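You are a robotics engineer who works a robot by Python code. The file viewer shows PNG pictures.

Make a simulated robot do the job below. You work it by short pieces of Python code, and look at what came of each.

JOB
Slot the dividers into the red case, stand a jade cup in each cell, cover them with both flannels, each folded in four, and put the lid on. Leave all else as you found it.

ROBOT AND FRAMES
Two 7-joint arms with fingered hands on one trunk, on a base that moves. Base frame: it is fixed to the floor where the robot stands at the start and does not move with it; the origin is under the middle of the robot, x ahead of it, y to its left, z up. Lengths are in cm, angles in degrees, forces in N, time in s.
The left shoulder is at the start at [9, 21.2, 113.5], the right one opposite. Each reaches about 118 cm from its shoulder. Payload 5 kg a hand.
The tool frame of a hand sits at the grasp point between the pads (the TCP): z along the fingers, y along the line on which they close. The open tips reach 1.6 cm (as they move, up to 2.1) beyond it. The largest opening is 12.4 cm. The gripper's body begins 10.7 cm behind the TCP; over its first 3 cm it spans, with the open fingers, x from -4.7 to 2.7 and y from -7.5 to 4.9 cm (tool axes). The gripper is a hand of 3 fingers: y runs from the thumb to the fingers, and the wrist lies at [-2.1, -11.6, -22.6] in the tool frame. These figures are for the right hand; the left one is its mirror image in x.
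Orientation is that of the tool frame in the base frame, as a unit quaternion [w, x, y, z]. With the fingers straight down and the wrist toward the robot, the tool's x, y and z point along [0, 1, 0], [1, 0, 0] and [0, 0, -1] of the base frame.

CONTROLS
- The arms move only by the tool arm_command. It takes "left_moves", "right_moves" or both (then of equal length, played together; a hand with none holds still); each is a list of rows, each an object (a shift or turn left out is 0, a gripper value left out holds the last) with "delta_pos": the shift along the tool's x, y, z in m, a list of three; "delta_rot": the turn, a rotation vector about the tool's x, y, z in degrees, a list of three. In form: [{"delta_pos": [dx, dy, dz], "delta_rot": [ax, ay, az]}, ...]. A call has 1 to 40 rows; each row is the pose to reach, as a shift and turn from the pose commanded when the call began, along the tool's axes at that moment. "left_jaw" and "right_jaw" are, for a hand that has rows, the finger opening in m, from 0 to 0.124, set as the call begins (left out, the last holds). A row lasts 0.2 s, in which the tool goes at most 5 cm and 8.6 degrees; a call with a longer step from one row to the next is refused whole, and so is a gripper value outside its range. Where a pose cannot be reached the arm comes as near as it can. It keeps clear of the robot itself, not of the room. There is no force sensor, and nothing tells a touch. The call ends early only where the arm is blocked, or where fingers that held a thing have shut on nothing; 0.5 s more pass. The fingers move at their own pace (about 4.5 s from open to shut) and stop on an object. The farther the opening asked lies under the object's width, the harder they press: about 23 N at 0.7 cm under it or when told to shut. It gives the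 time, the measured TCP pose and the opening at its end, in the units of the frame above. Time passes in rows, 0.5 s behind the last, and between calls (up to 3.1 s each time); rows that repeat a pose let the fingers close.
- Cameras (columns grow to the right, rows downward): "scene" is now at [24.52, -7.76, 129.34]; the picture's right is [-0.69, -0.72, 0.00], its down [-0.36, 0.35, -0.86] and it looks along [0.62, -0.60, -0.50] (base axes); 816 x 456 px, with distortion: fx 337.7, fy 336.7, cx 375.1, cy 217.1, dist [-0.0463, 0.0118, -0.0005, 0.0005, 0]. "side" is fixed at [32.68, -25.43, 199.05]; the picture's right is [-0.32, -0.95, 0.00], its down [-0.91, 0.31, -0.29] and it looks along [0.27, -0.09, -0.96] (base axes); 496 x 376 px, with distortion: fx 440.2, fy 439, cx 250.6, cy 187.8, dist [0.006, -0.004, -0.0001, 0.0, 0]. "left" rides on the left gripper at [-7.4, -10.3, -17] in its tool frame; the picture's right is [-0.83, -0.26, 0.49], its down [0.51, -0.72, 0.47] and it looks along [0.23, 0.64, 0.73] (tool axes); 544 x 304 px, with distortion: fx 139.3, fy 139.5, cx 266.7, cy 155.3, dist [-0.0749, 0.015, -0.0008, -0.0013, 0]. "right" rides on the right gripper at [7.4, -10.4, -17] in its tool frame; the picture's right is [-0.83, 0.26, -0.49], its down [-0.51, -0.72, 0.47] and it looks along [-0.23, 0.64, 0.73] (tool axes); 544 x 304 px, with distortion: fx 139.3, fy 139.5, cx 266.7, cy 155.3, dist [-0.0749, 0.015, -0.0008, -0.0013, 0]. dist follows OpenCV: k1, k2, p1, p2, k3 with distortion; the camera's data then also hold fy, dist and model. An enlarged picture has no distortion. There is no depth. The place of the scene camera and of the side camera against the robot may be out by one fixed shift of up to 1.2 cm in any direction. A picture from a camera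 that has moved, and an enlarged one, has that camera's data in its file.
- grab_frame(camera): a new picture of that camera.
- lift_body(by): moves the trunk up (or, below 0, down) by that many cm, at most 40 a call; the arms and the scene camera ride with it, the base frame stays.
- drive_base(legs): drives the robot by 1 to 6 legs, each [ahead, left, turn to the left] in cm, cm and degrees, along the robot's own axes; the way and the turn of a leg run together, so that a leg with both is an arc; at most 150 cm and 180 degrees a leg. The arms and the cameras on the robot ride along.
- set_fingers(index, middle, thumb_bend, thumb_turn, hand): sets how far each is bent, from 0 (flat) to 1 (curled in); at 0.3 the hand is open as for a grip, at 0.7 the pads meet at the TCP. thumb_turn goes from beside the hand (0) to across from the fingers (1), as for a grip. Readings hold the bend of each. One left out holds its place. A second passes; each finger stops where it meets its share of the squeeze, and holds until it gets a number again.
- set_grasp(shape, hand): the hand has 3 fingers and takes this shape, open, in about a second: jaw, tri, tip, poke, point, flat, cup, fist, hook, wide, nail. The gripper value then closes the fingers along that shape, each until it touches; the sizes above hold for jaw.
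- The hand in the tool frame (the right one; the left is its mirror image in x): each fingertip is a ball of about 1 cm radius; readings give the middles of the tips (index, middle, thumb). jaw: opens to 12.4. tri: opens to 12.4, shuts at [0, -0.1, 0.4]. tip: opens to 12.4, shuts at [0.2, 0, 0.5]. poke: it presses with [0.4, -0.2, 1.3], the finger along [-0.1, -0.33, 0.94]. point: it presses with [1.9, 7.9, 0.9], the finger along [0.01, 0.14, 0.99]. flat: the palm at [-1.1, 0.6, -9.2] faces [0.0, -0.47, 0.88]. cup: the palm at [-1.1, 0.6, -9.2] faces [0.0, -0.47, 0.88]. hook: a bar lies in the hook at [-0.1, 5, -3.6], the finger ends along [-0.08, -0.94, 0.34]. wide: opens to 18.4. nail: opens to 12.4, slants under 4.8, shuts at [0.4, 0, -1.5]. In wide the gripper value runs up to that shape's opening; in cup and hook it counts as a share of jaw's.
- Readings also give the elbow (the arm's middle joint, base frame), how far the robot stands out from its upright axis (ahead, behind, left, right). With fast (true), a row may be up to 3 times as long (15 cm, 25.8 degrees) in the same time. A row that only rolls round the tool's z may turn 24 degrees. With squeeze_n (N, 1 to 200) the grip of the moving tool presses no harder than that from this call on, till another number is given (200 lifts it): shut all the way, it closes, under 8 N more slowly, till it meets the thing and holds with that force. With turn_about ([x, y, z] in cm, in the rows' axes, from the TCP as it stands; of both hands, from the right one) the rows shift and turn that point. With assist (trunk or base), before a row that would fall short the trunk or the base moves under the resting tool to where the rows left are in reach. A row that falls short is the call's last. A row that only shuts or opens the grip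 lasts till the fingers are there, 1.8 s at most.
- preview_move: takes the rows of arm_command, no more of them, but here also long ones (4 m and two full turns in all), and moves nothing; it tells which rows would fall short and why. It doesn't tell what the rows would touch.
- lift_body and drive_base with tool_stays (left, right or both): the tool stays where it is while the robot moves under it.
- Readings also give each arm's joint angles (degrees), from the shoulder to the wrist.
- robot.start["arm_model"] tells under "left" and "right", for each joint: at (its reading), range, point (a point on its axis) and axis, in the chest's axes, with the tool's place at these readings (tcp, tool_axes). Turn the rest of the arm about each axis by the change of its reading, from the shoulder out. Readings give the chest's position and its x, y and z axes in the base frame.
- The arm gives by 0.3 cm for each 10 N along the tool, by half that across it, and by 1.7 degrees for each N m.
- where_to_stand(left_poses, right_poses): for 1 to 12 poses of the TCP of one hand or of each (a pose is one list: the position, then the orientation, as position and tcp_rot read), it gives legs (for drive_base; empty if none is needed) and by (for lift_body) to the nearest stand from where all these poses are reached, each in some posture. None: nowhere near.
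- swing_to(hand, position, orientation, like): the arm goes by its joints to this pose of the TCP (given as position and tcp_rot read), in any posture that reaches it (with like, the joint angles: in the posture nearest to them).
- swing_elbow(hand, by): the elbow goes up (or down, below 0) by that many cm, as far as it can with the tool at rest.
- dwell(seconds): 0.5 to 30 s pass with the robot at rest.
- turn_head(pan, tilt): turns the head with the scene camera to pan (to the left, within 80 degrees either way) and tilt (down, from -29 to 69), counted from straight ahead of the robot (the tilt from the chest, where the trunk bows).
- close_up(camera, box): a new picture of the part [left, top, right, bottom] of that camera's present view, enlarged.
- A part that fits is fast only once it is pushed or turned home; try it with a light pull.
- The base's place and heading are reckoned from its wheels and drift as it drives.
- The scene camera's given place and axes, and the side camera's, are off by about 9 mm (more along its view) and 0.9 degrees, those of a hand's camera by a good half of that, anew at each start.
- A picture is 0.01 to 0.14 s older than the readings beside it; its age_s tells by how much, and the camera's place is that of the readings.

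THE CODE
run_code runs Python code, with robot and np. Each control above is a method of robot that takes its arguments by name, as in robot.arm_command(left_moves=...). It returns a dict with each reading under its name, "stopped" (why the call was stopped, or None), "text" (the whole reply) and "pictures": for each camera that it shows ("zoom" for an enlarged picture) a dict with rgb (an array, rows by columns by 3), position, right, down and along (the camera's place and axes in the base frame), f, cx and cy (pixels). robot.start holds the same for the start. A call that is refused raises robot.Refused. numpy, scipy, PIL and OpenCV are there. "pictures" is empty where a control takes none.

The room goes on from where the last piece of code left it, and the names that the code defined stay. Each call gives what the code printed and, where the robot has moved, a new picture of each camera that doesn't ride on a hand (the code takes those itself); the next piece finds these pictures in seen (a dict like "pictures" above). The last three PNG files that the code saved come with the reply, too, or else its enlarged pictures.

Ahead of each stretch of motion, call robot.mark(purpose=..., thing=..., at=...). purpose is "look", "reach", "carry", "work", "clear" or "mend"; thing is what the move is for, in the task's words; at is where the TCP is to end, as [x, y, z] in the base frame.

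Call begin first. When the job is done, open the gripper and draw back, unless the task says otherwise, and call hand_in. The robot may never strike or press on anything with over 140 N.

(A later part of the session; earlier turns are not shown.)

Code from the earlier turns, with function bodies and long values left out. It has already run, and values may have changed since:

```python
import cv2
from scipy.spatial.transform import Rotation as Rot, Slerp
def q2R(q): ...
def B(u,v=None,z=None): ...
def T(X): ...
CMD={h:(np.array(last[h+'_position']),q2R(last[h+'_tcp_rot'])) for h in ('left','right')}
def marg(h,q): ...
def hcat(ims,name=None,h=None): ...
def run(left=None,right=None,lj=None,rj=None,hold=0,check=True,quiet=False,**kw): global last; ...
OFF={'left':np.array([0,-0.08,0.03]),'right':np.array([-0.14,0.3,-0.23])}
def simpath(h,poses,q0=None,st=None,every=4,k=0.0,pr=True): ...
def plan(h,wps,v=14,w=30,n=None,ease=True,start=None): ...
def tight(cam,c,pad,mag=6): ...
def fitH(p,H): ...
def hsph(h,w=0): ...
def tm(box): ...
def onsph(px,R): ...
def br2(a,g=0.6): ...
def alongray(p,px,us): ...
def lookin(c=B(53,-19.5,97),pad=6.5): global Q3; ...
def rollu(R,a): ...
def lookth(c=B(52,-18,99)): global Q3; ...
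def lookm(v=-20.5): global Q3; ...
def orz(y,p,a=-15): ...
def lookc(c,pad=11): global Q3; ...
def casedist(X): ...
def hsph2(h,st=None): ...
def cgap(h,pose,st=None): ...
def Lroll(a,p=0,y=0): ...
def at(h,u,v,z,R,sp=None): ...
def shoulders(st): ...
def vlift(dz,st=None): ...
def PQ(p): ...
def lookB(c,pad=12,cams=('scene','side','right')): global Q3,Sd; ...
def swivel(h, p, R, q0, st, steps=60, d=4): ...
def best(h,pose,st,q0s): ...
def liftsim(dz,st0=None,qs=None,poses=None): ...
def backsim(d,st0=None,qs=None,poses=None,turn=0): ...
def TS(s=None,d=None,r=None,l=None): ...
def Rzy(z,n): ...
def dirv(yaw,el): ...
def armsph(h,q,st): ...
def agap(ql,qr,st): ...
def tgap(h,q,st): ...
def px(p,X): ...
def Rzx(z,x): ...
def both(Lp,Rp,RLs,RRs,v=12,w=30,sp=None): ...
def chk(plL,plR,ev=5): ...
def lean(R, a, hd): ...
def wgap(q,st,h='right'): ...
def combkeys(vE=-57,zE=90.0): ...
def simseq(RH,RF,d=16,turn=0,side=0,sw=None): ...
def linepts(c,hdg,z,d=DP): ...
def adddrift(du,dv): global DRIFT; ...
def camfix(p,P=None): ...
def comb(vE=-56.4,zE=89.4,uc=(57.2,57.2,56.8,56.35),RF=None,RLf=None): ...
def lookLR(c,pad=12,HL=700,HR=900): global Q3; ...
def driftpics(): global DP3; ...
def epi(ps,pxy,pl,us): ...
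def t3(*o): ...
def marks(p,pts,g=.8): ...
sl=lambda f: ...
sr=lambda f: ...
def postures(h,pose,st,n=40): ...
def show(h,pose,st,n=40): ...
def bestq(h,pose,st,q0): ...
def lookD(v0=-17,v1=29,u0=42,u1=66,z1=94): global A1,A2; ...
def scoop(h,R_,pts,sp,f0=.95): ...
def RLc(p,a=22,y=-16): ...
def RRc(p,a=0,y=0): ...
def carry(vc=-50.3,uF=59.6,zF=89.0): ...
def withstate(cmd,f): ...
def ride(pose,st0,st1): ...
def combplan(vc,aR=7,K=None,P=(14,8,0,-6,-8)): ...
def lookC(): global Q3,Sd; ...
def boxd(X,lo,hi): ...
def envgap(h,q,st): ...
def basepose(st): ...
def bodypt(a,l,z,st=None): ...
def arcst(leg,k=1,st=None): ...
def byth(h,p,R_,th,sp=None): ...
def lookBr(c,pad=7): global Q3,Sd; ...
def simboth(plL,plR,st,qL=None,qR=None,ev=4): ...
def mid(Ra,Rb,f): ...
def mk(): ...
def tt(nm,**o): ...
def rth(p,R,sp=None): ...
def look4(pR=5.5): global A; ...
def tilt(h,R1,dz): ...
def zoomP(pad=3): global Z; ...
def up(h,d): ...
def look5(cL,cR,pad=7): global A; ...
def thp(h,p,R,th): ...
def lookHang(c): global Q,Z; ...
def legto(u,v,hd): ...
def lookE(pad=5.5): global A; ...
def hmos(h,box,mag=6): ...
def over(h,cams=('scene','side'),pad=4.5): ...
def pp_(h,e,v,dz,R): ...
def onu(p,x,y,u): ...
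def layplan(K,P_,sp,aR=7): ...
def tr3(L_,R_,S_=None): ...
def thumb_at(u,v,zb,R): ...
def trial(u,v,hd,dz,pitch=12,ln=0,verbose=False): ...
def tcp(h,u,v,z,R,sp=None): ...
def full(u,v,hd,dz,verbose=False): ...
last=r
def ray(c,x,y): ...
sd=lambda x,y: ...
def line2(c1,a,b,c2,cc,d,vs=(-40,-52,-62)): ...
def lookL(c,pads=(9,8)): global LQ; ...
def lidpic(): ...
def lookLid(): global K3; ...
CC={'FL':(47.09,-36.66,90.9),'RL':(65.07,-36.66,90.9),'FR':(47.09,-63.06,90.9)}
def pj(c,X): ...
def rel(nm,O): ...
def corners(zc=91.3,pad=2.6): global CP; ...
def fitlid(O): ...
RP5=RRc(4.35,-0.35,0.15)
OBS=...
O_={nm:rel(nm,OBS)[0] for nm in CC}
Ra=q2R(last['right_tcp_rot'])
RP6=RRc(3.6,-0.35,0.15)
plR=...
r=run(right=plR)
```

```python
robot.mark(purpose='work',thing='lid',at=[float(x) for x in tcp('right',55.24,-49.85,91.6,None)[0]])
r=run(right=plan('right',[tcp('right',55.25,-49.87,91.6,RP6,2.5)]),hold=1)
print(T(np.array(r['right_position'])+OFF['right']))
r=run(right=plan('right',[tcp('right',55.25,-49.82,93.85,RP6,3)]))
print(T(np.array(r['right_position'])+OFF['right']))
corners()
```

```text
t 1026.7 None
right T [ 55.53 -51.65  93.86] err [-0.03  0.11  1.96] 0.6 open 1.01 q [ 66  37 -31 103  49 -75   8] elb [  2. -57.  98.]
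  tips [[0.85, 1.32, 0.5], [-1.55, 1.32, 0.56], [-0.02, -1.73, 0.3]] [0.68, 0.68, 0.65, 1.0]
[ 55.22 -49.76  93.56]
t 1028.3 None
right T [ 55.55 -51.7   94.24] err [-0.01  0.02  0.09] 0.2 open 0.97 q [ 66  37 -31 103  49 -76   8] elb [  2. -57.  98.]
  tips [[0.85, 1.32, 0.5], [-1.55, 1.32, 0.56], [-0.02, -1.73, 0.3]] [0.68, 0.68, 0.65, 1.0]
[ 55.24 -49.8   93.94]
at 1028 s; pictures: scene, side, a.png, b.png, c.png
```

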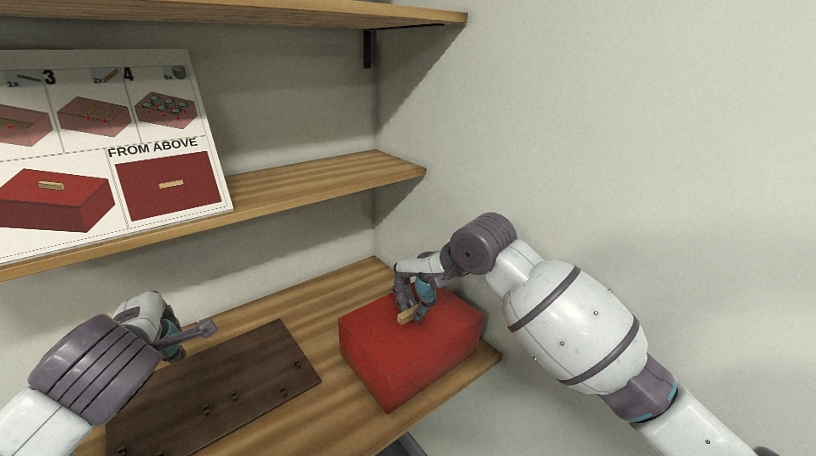

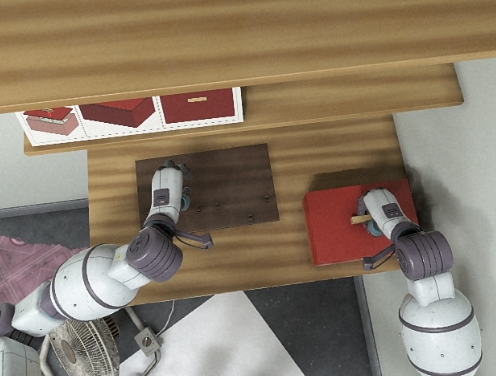

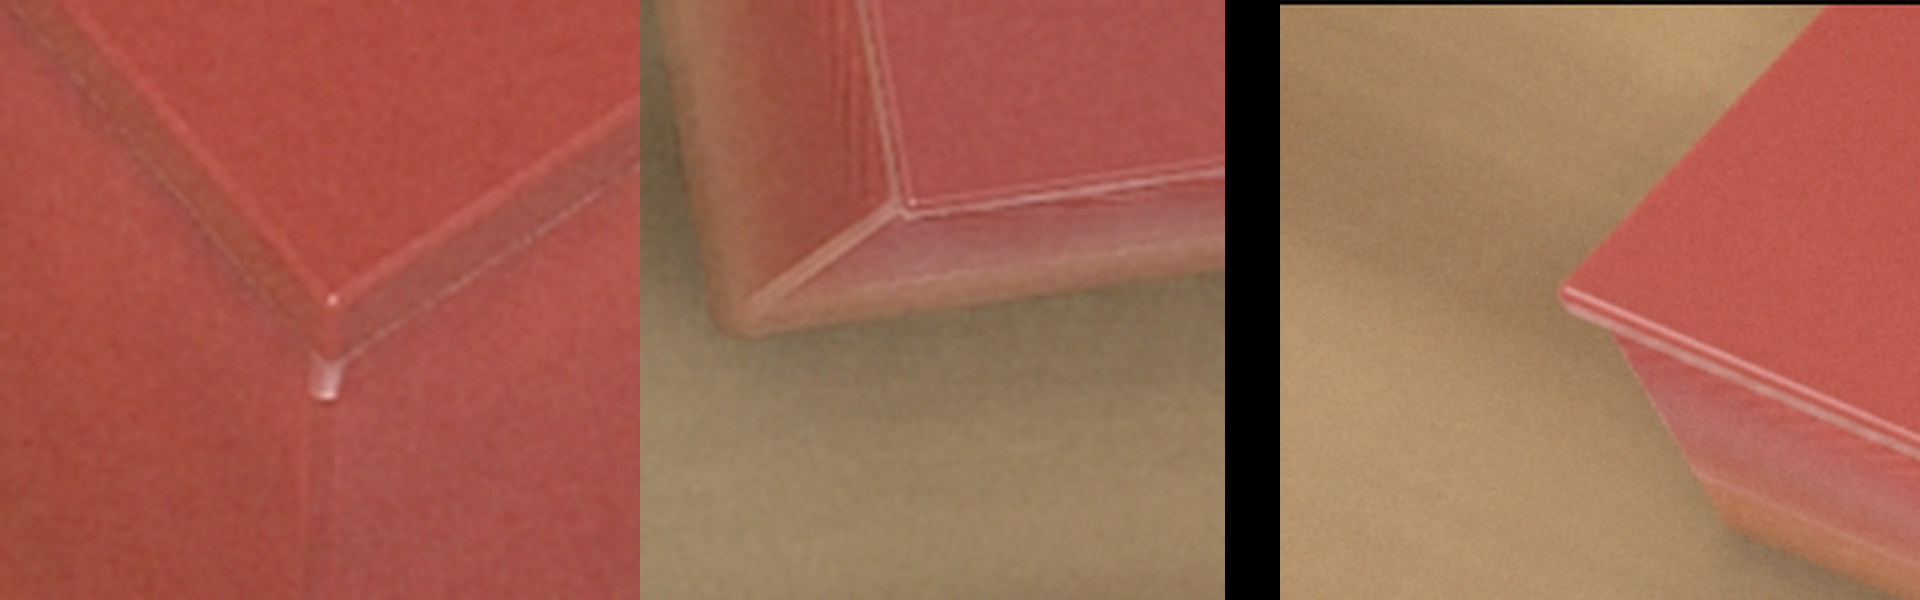

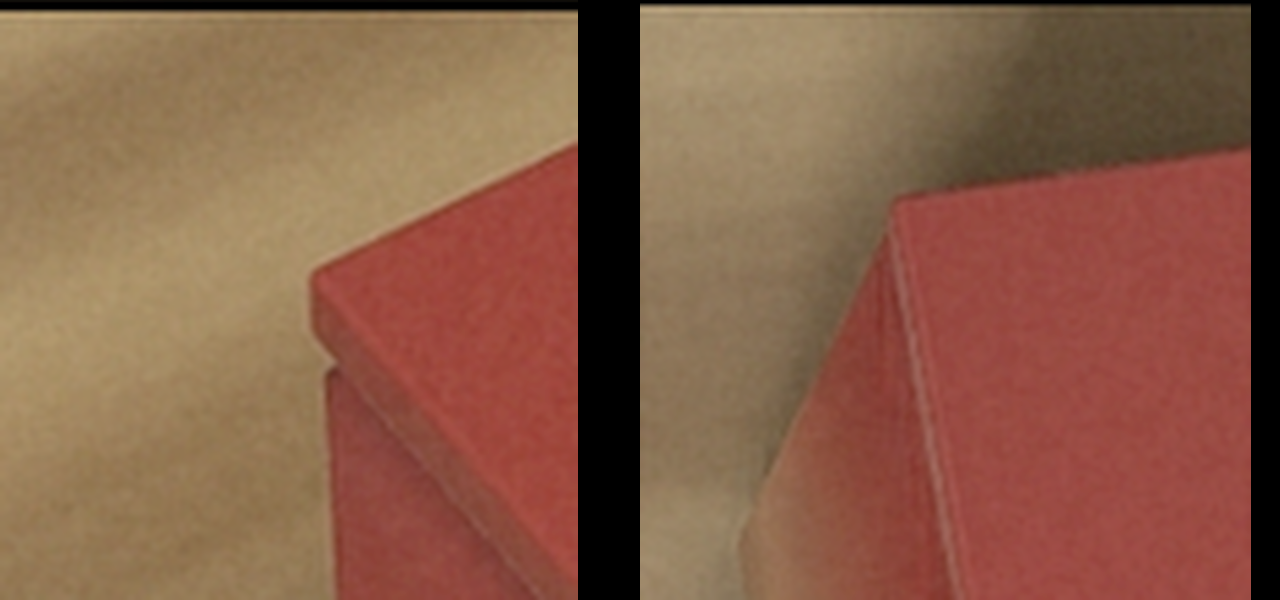

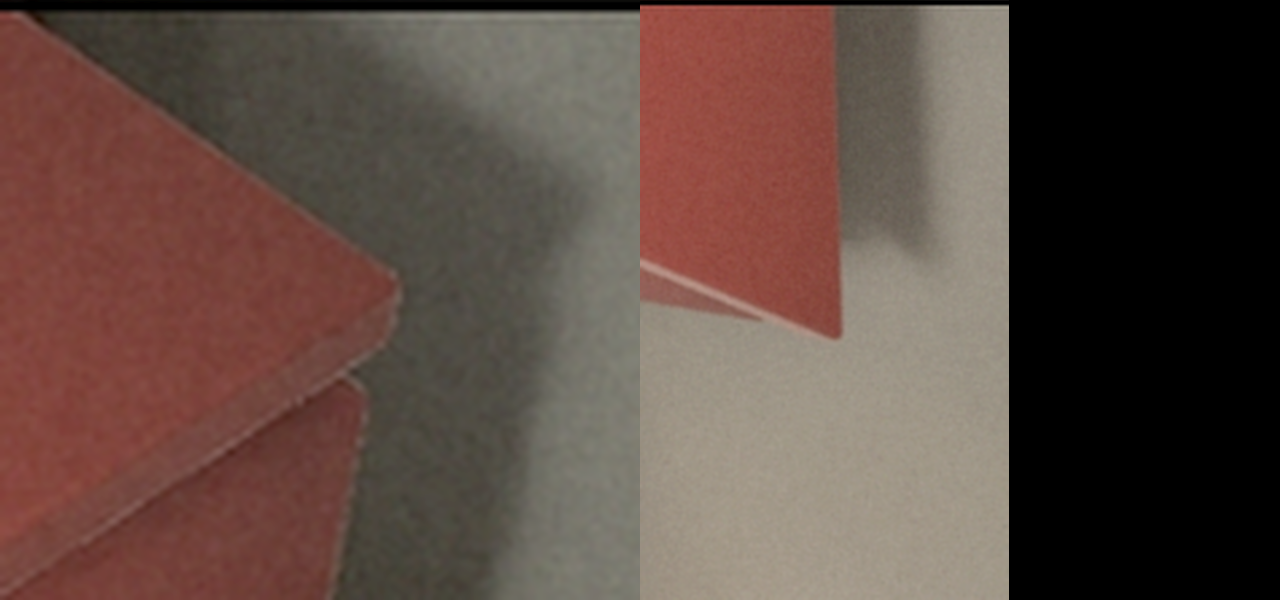

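```python
robot.mark(purpose='work',thing='lid',at=[float(x) for x in tcp('right',55.27,-49.84,93.2,None)[0]])
r=run(right=plan('right',[tcp('right',55.27,-49.84,93.2,RP6,1.5)]))
zc=T(np.array(r['right_position'])+OFF['right']); print(zc)
assert zc[2]<93.72
robot.mark(purpose='clear',thing='lid',at=[float(x) for x in tcp('right',44,-45,108,None)[0]])
s0=tcp('right',55.27,-49.82,93.65,RP6)
pl=[s0]*4+plan('right',[tcp('right',55.2,-49.8,98,RRc(6,0,0),7),tcp('right',51,-48,104,RRc(14,2,0),12),tcp('right',45,-44,108,RRc(20,4,0),14)],start=s0)
o=simpath('right',pl); print(min(wgap(q,last) for q,_ in o),min(marg('right',q) for q,_ in o))
if min(wgap(q,last) for q,_ in o)>1.2:
    r=run(right=pl,rj=5.5)
    corners()
```

```text
t 1029.2 None
right T [ 55.6  -51.73  93.92] err [0.02 0.01 0.42] 0.3 open 0.97 q [ 66  37 -31 103  49 -76   8] elb [  2. -57.  98.]
  tips [[0.85, 1.32, 0.5], [-1.55, 1.32, 0.56], [-0.02, -1.73, 0.3]] [0.68, 0.68, 0.65, 1.0]
[ 55.29 -49.83  93.62]
   3 [ 56. -52.  94.] [ 66  37 -31 103  49 -76   8] m 39 e 0.0 elb [  2. -57.  98.] wr [ 43. -54. 116.]
   7 [ 56. -52.  98.] [ 67  37 -30 105  49 -77   9] m 38 e 0.0 elb [  2. -58.  99.] wr [ 42. -54. 119.]
   11 [ 51. -50. 105.] [ 64  42 -25 118  49 -76  14] m 26 e 0.0 elb [ -2. -59.  99.] wr [ 34. -51. 124.]
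   15 [ 45. -46. 108.] [ 59  46 -20 131  47 -76  19] m 13 e 0.0 elb [ -7. -60.  99.] wr [ 27. -47. 126.]
1.5 13.343123363647464
t 1032.8 None
right T [ 45.32 -45.88 108.29] err [ 0.01  0.02 -0.01] 0.3 open 5.23 q [ 59  47 -21 131  47 -75  20] elb [ -7. -60. 100.]
  tips [[0.8, 3.65, 0.53], [-1.54, 3.78, 0.53], [-0.13, -3.82, 0.45]] [0.52, 0.52, 0.54, 1.0]
at 1033 s; pictures: scene, side, a.png, b.png, c.png
```

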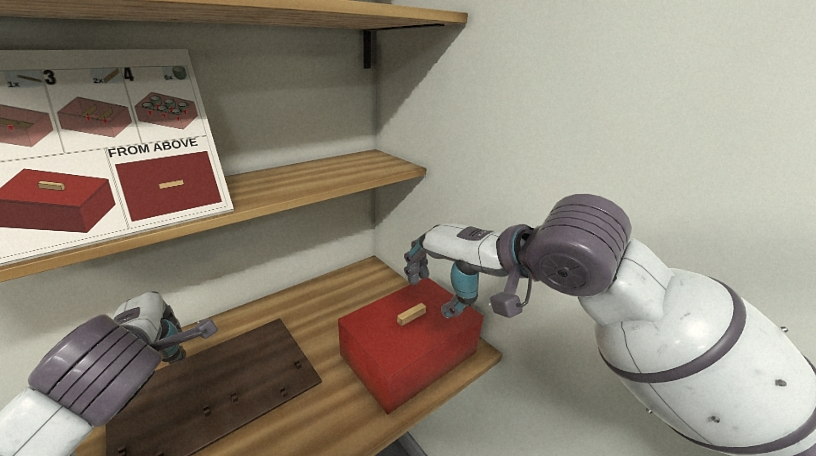

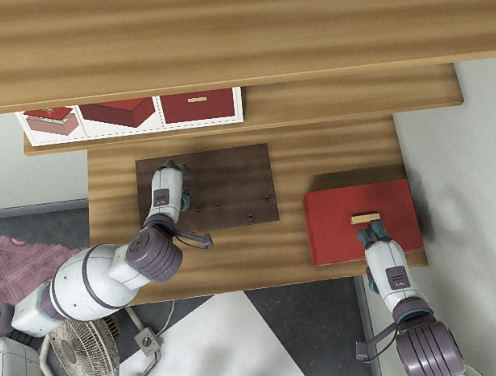

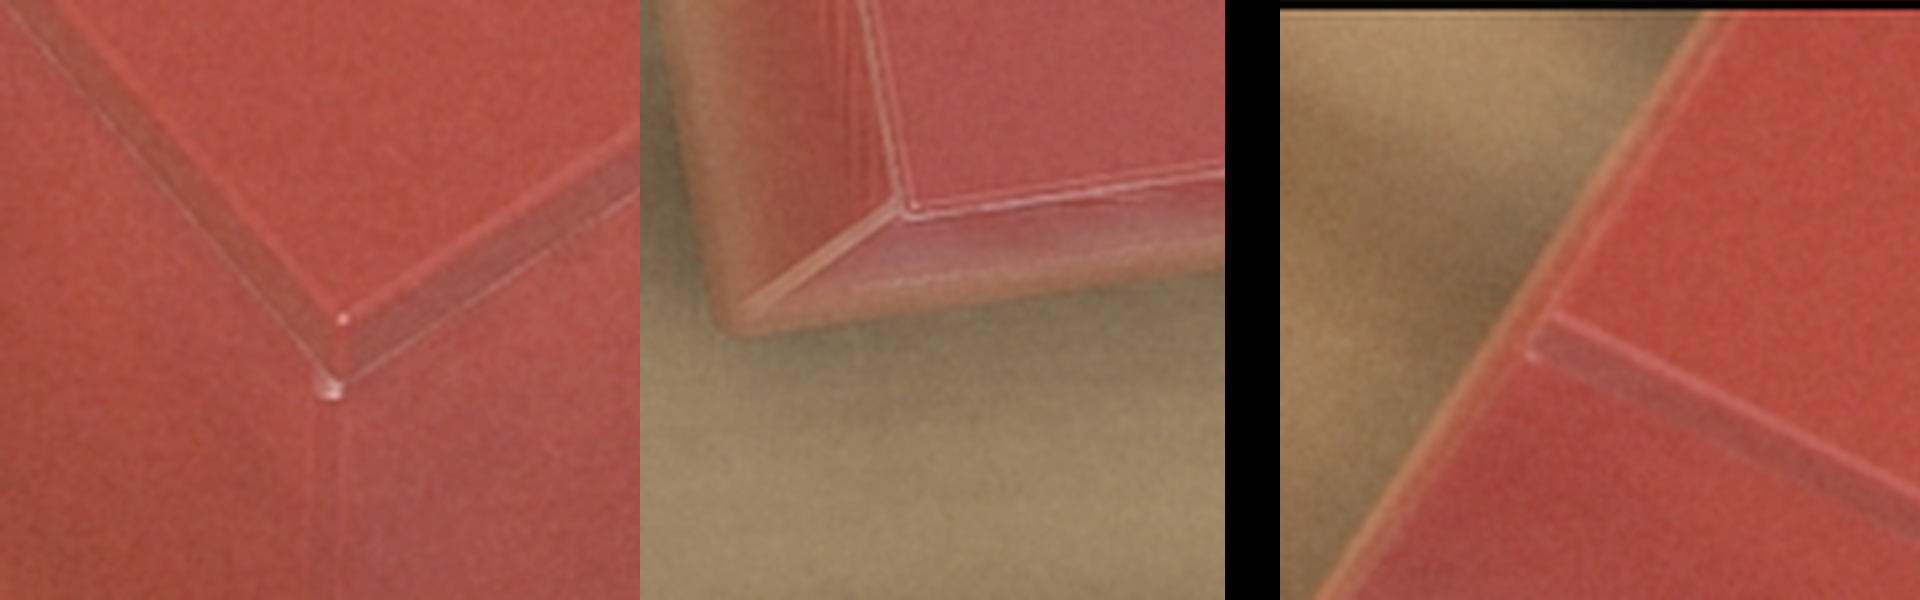

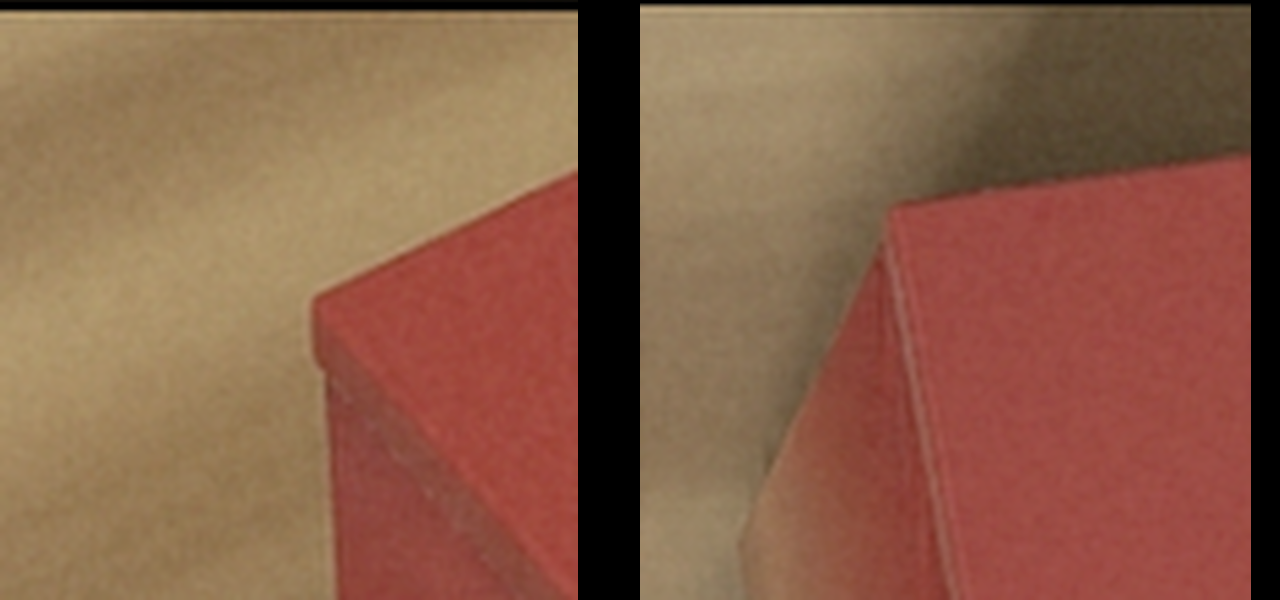

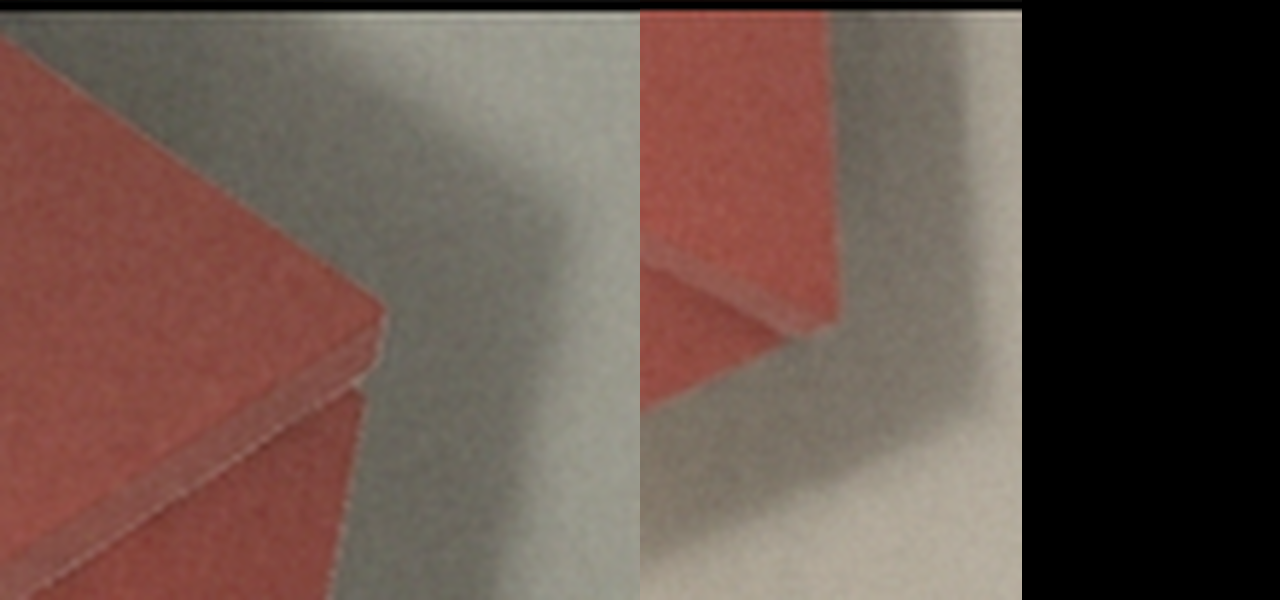

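```python
for _ in range(3): f=robot.grab_frame(camera='side')
now=f['pictures']['side']['rgb']; st_=robot.start['pictures']['side']['rgb']
hcat([cv2.resize(np.ascontiguousarray(st_),None,fx=1.9,fy=1.9,interpolation=cv2.INTER_CUBIC),cv2.resize(np.ascontiguousarray(now),None,fx=1.9,fy=1.9,interpolation=cv2.INTER_CUBIC)],'a.png')
F1=fitH(tight('side',B(56,-50,90),18),800); F2=fitH(tight('scene',B(56,-50,88),20),800); F3=fitH(tight('right',B(56,-50,88),18),800)
hcat([br2(F2['rgb'],.8),br2(F1['rgb'],.8)],'b.png',h=760); hcat([br2(F3['rgb'],.8)[:,:1900]],'c.png')
```

```text
at 1033 s; pictures: a.png, b.png, c.png
```

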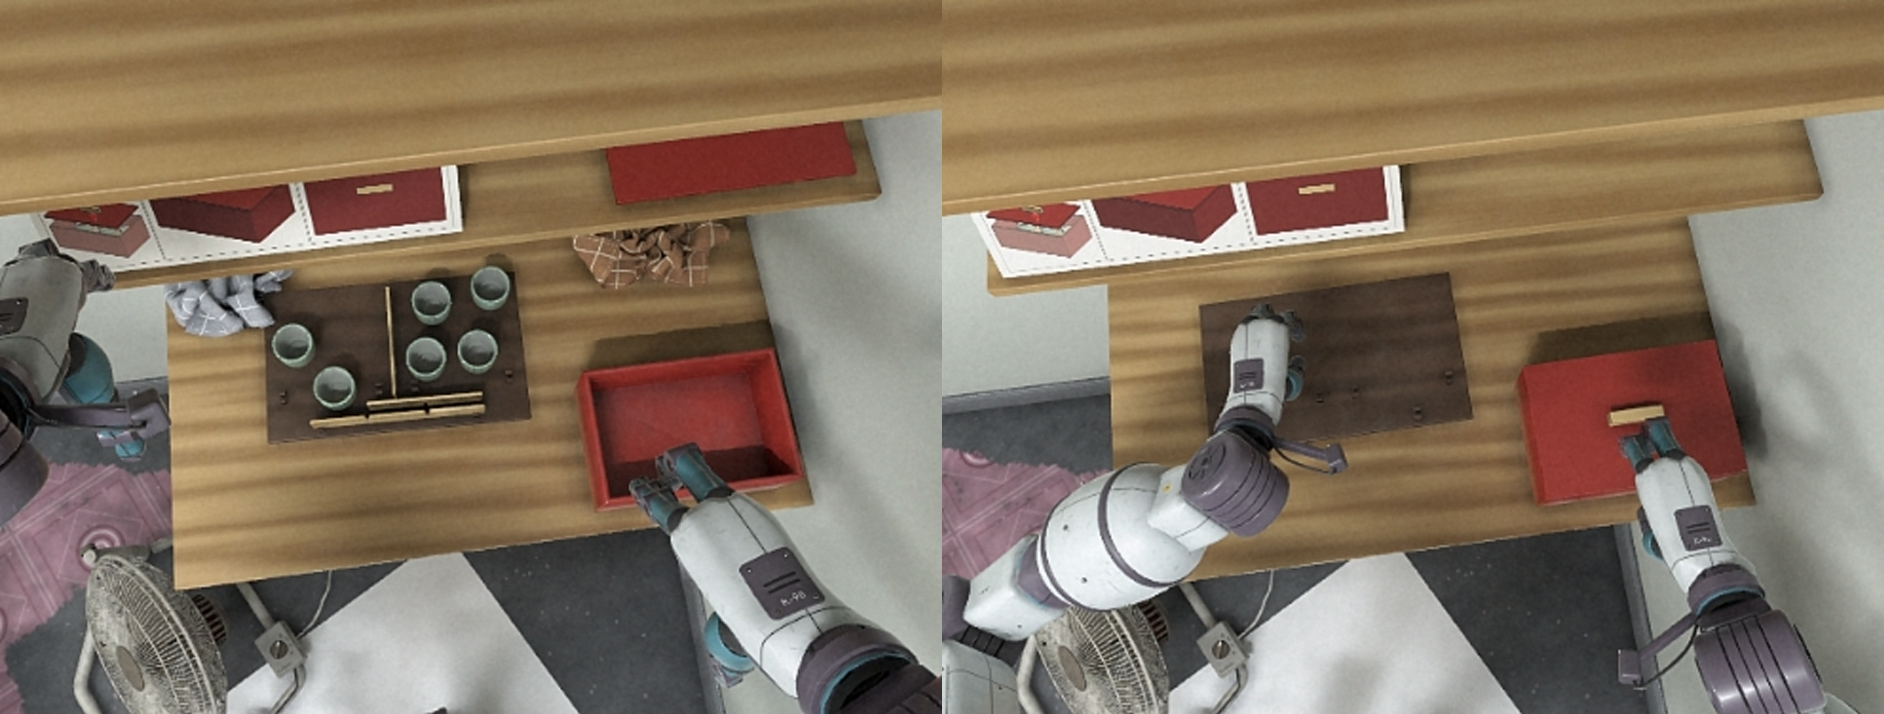

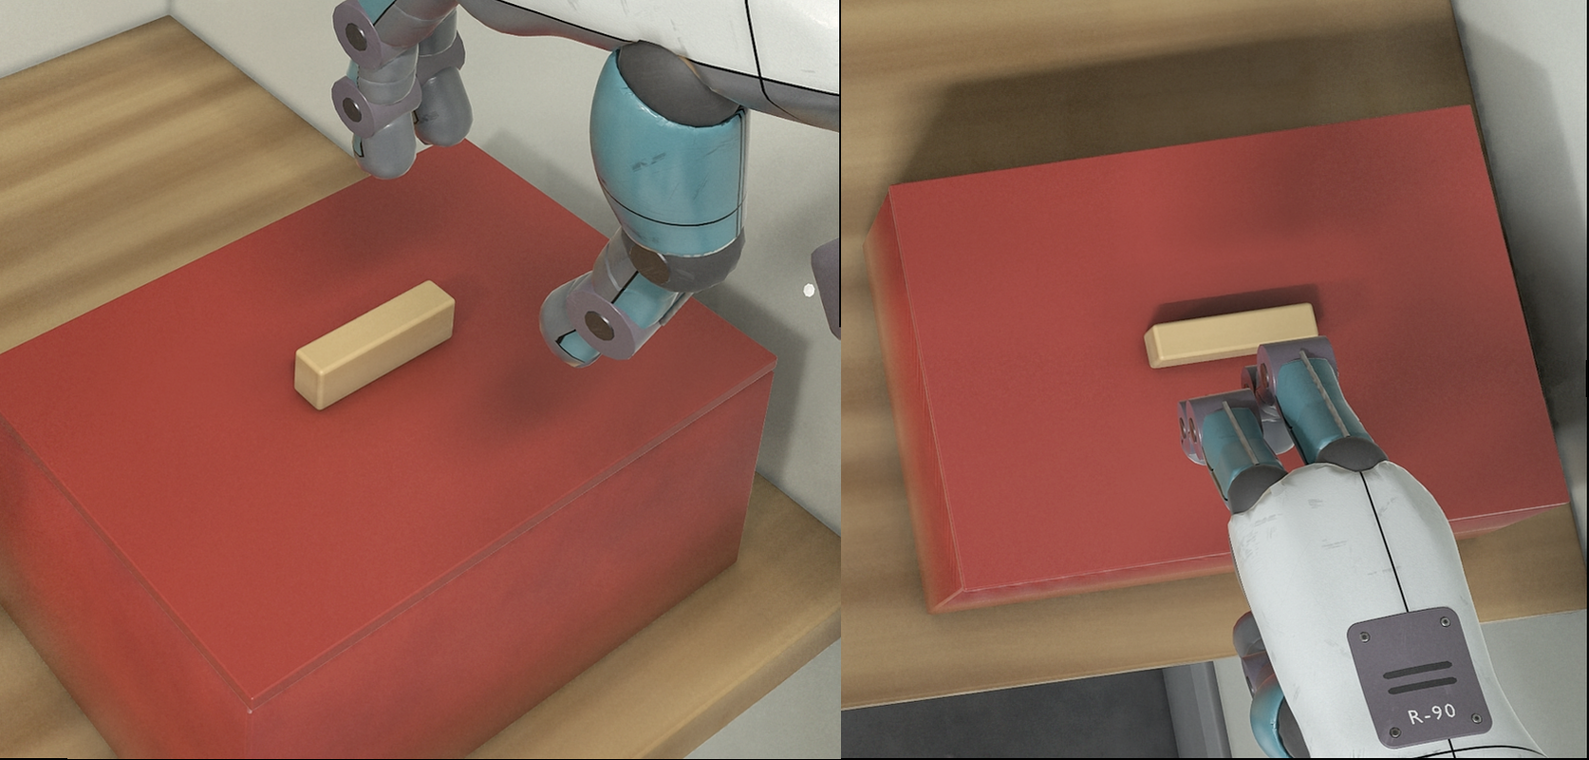

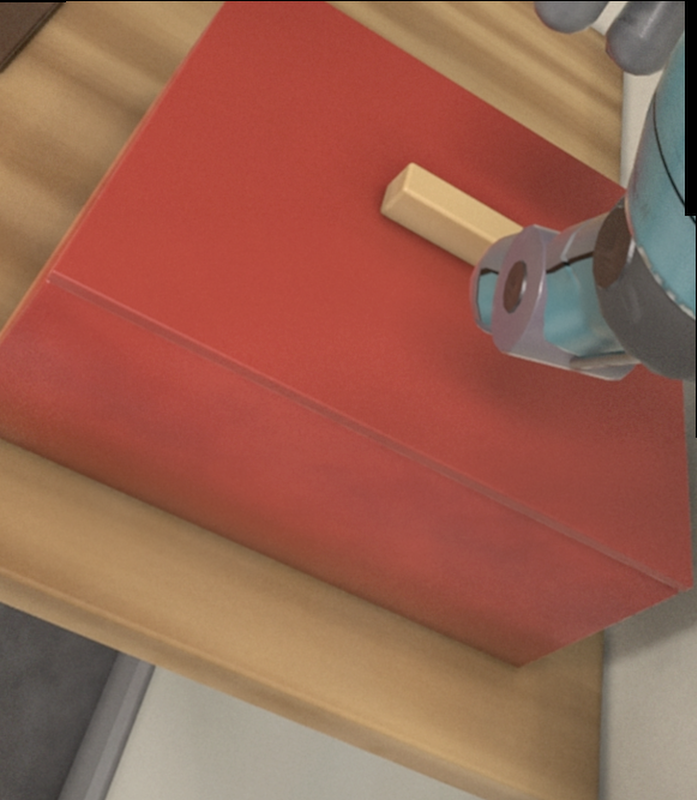

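Request:
hand_in()

```text
Handed in.
```

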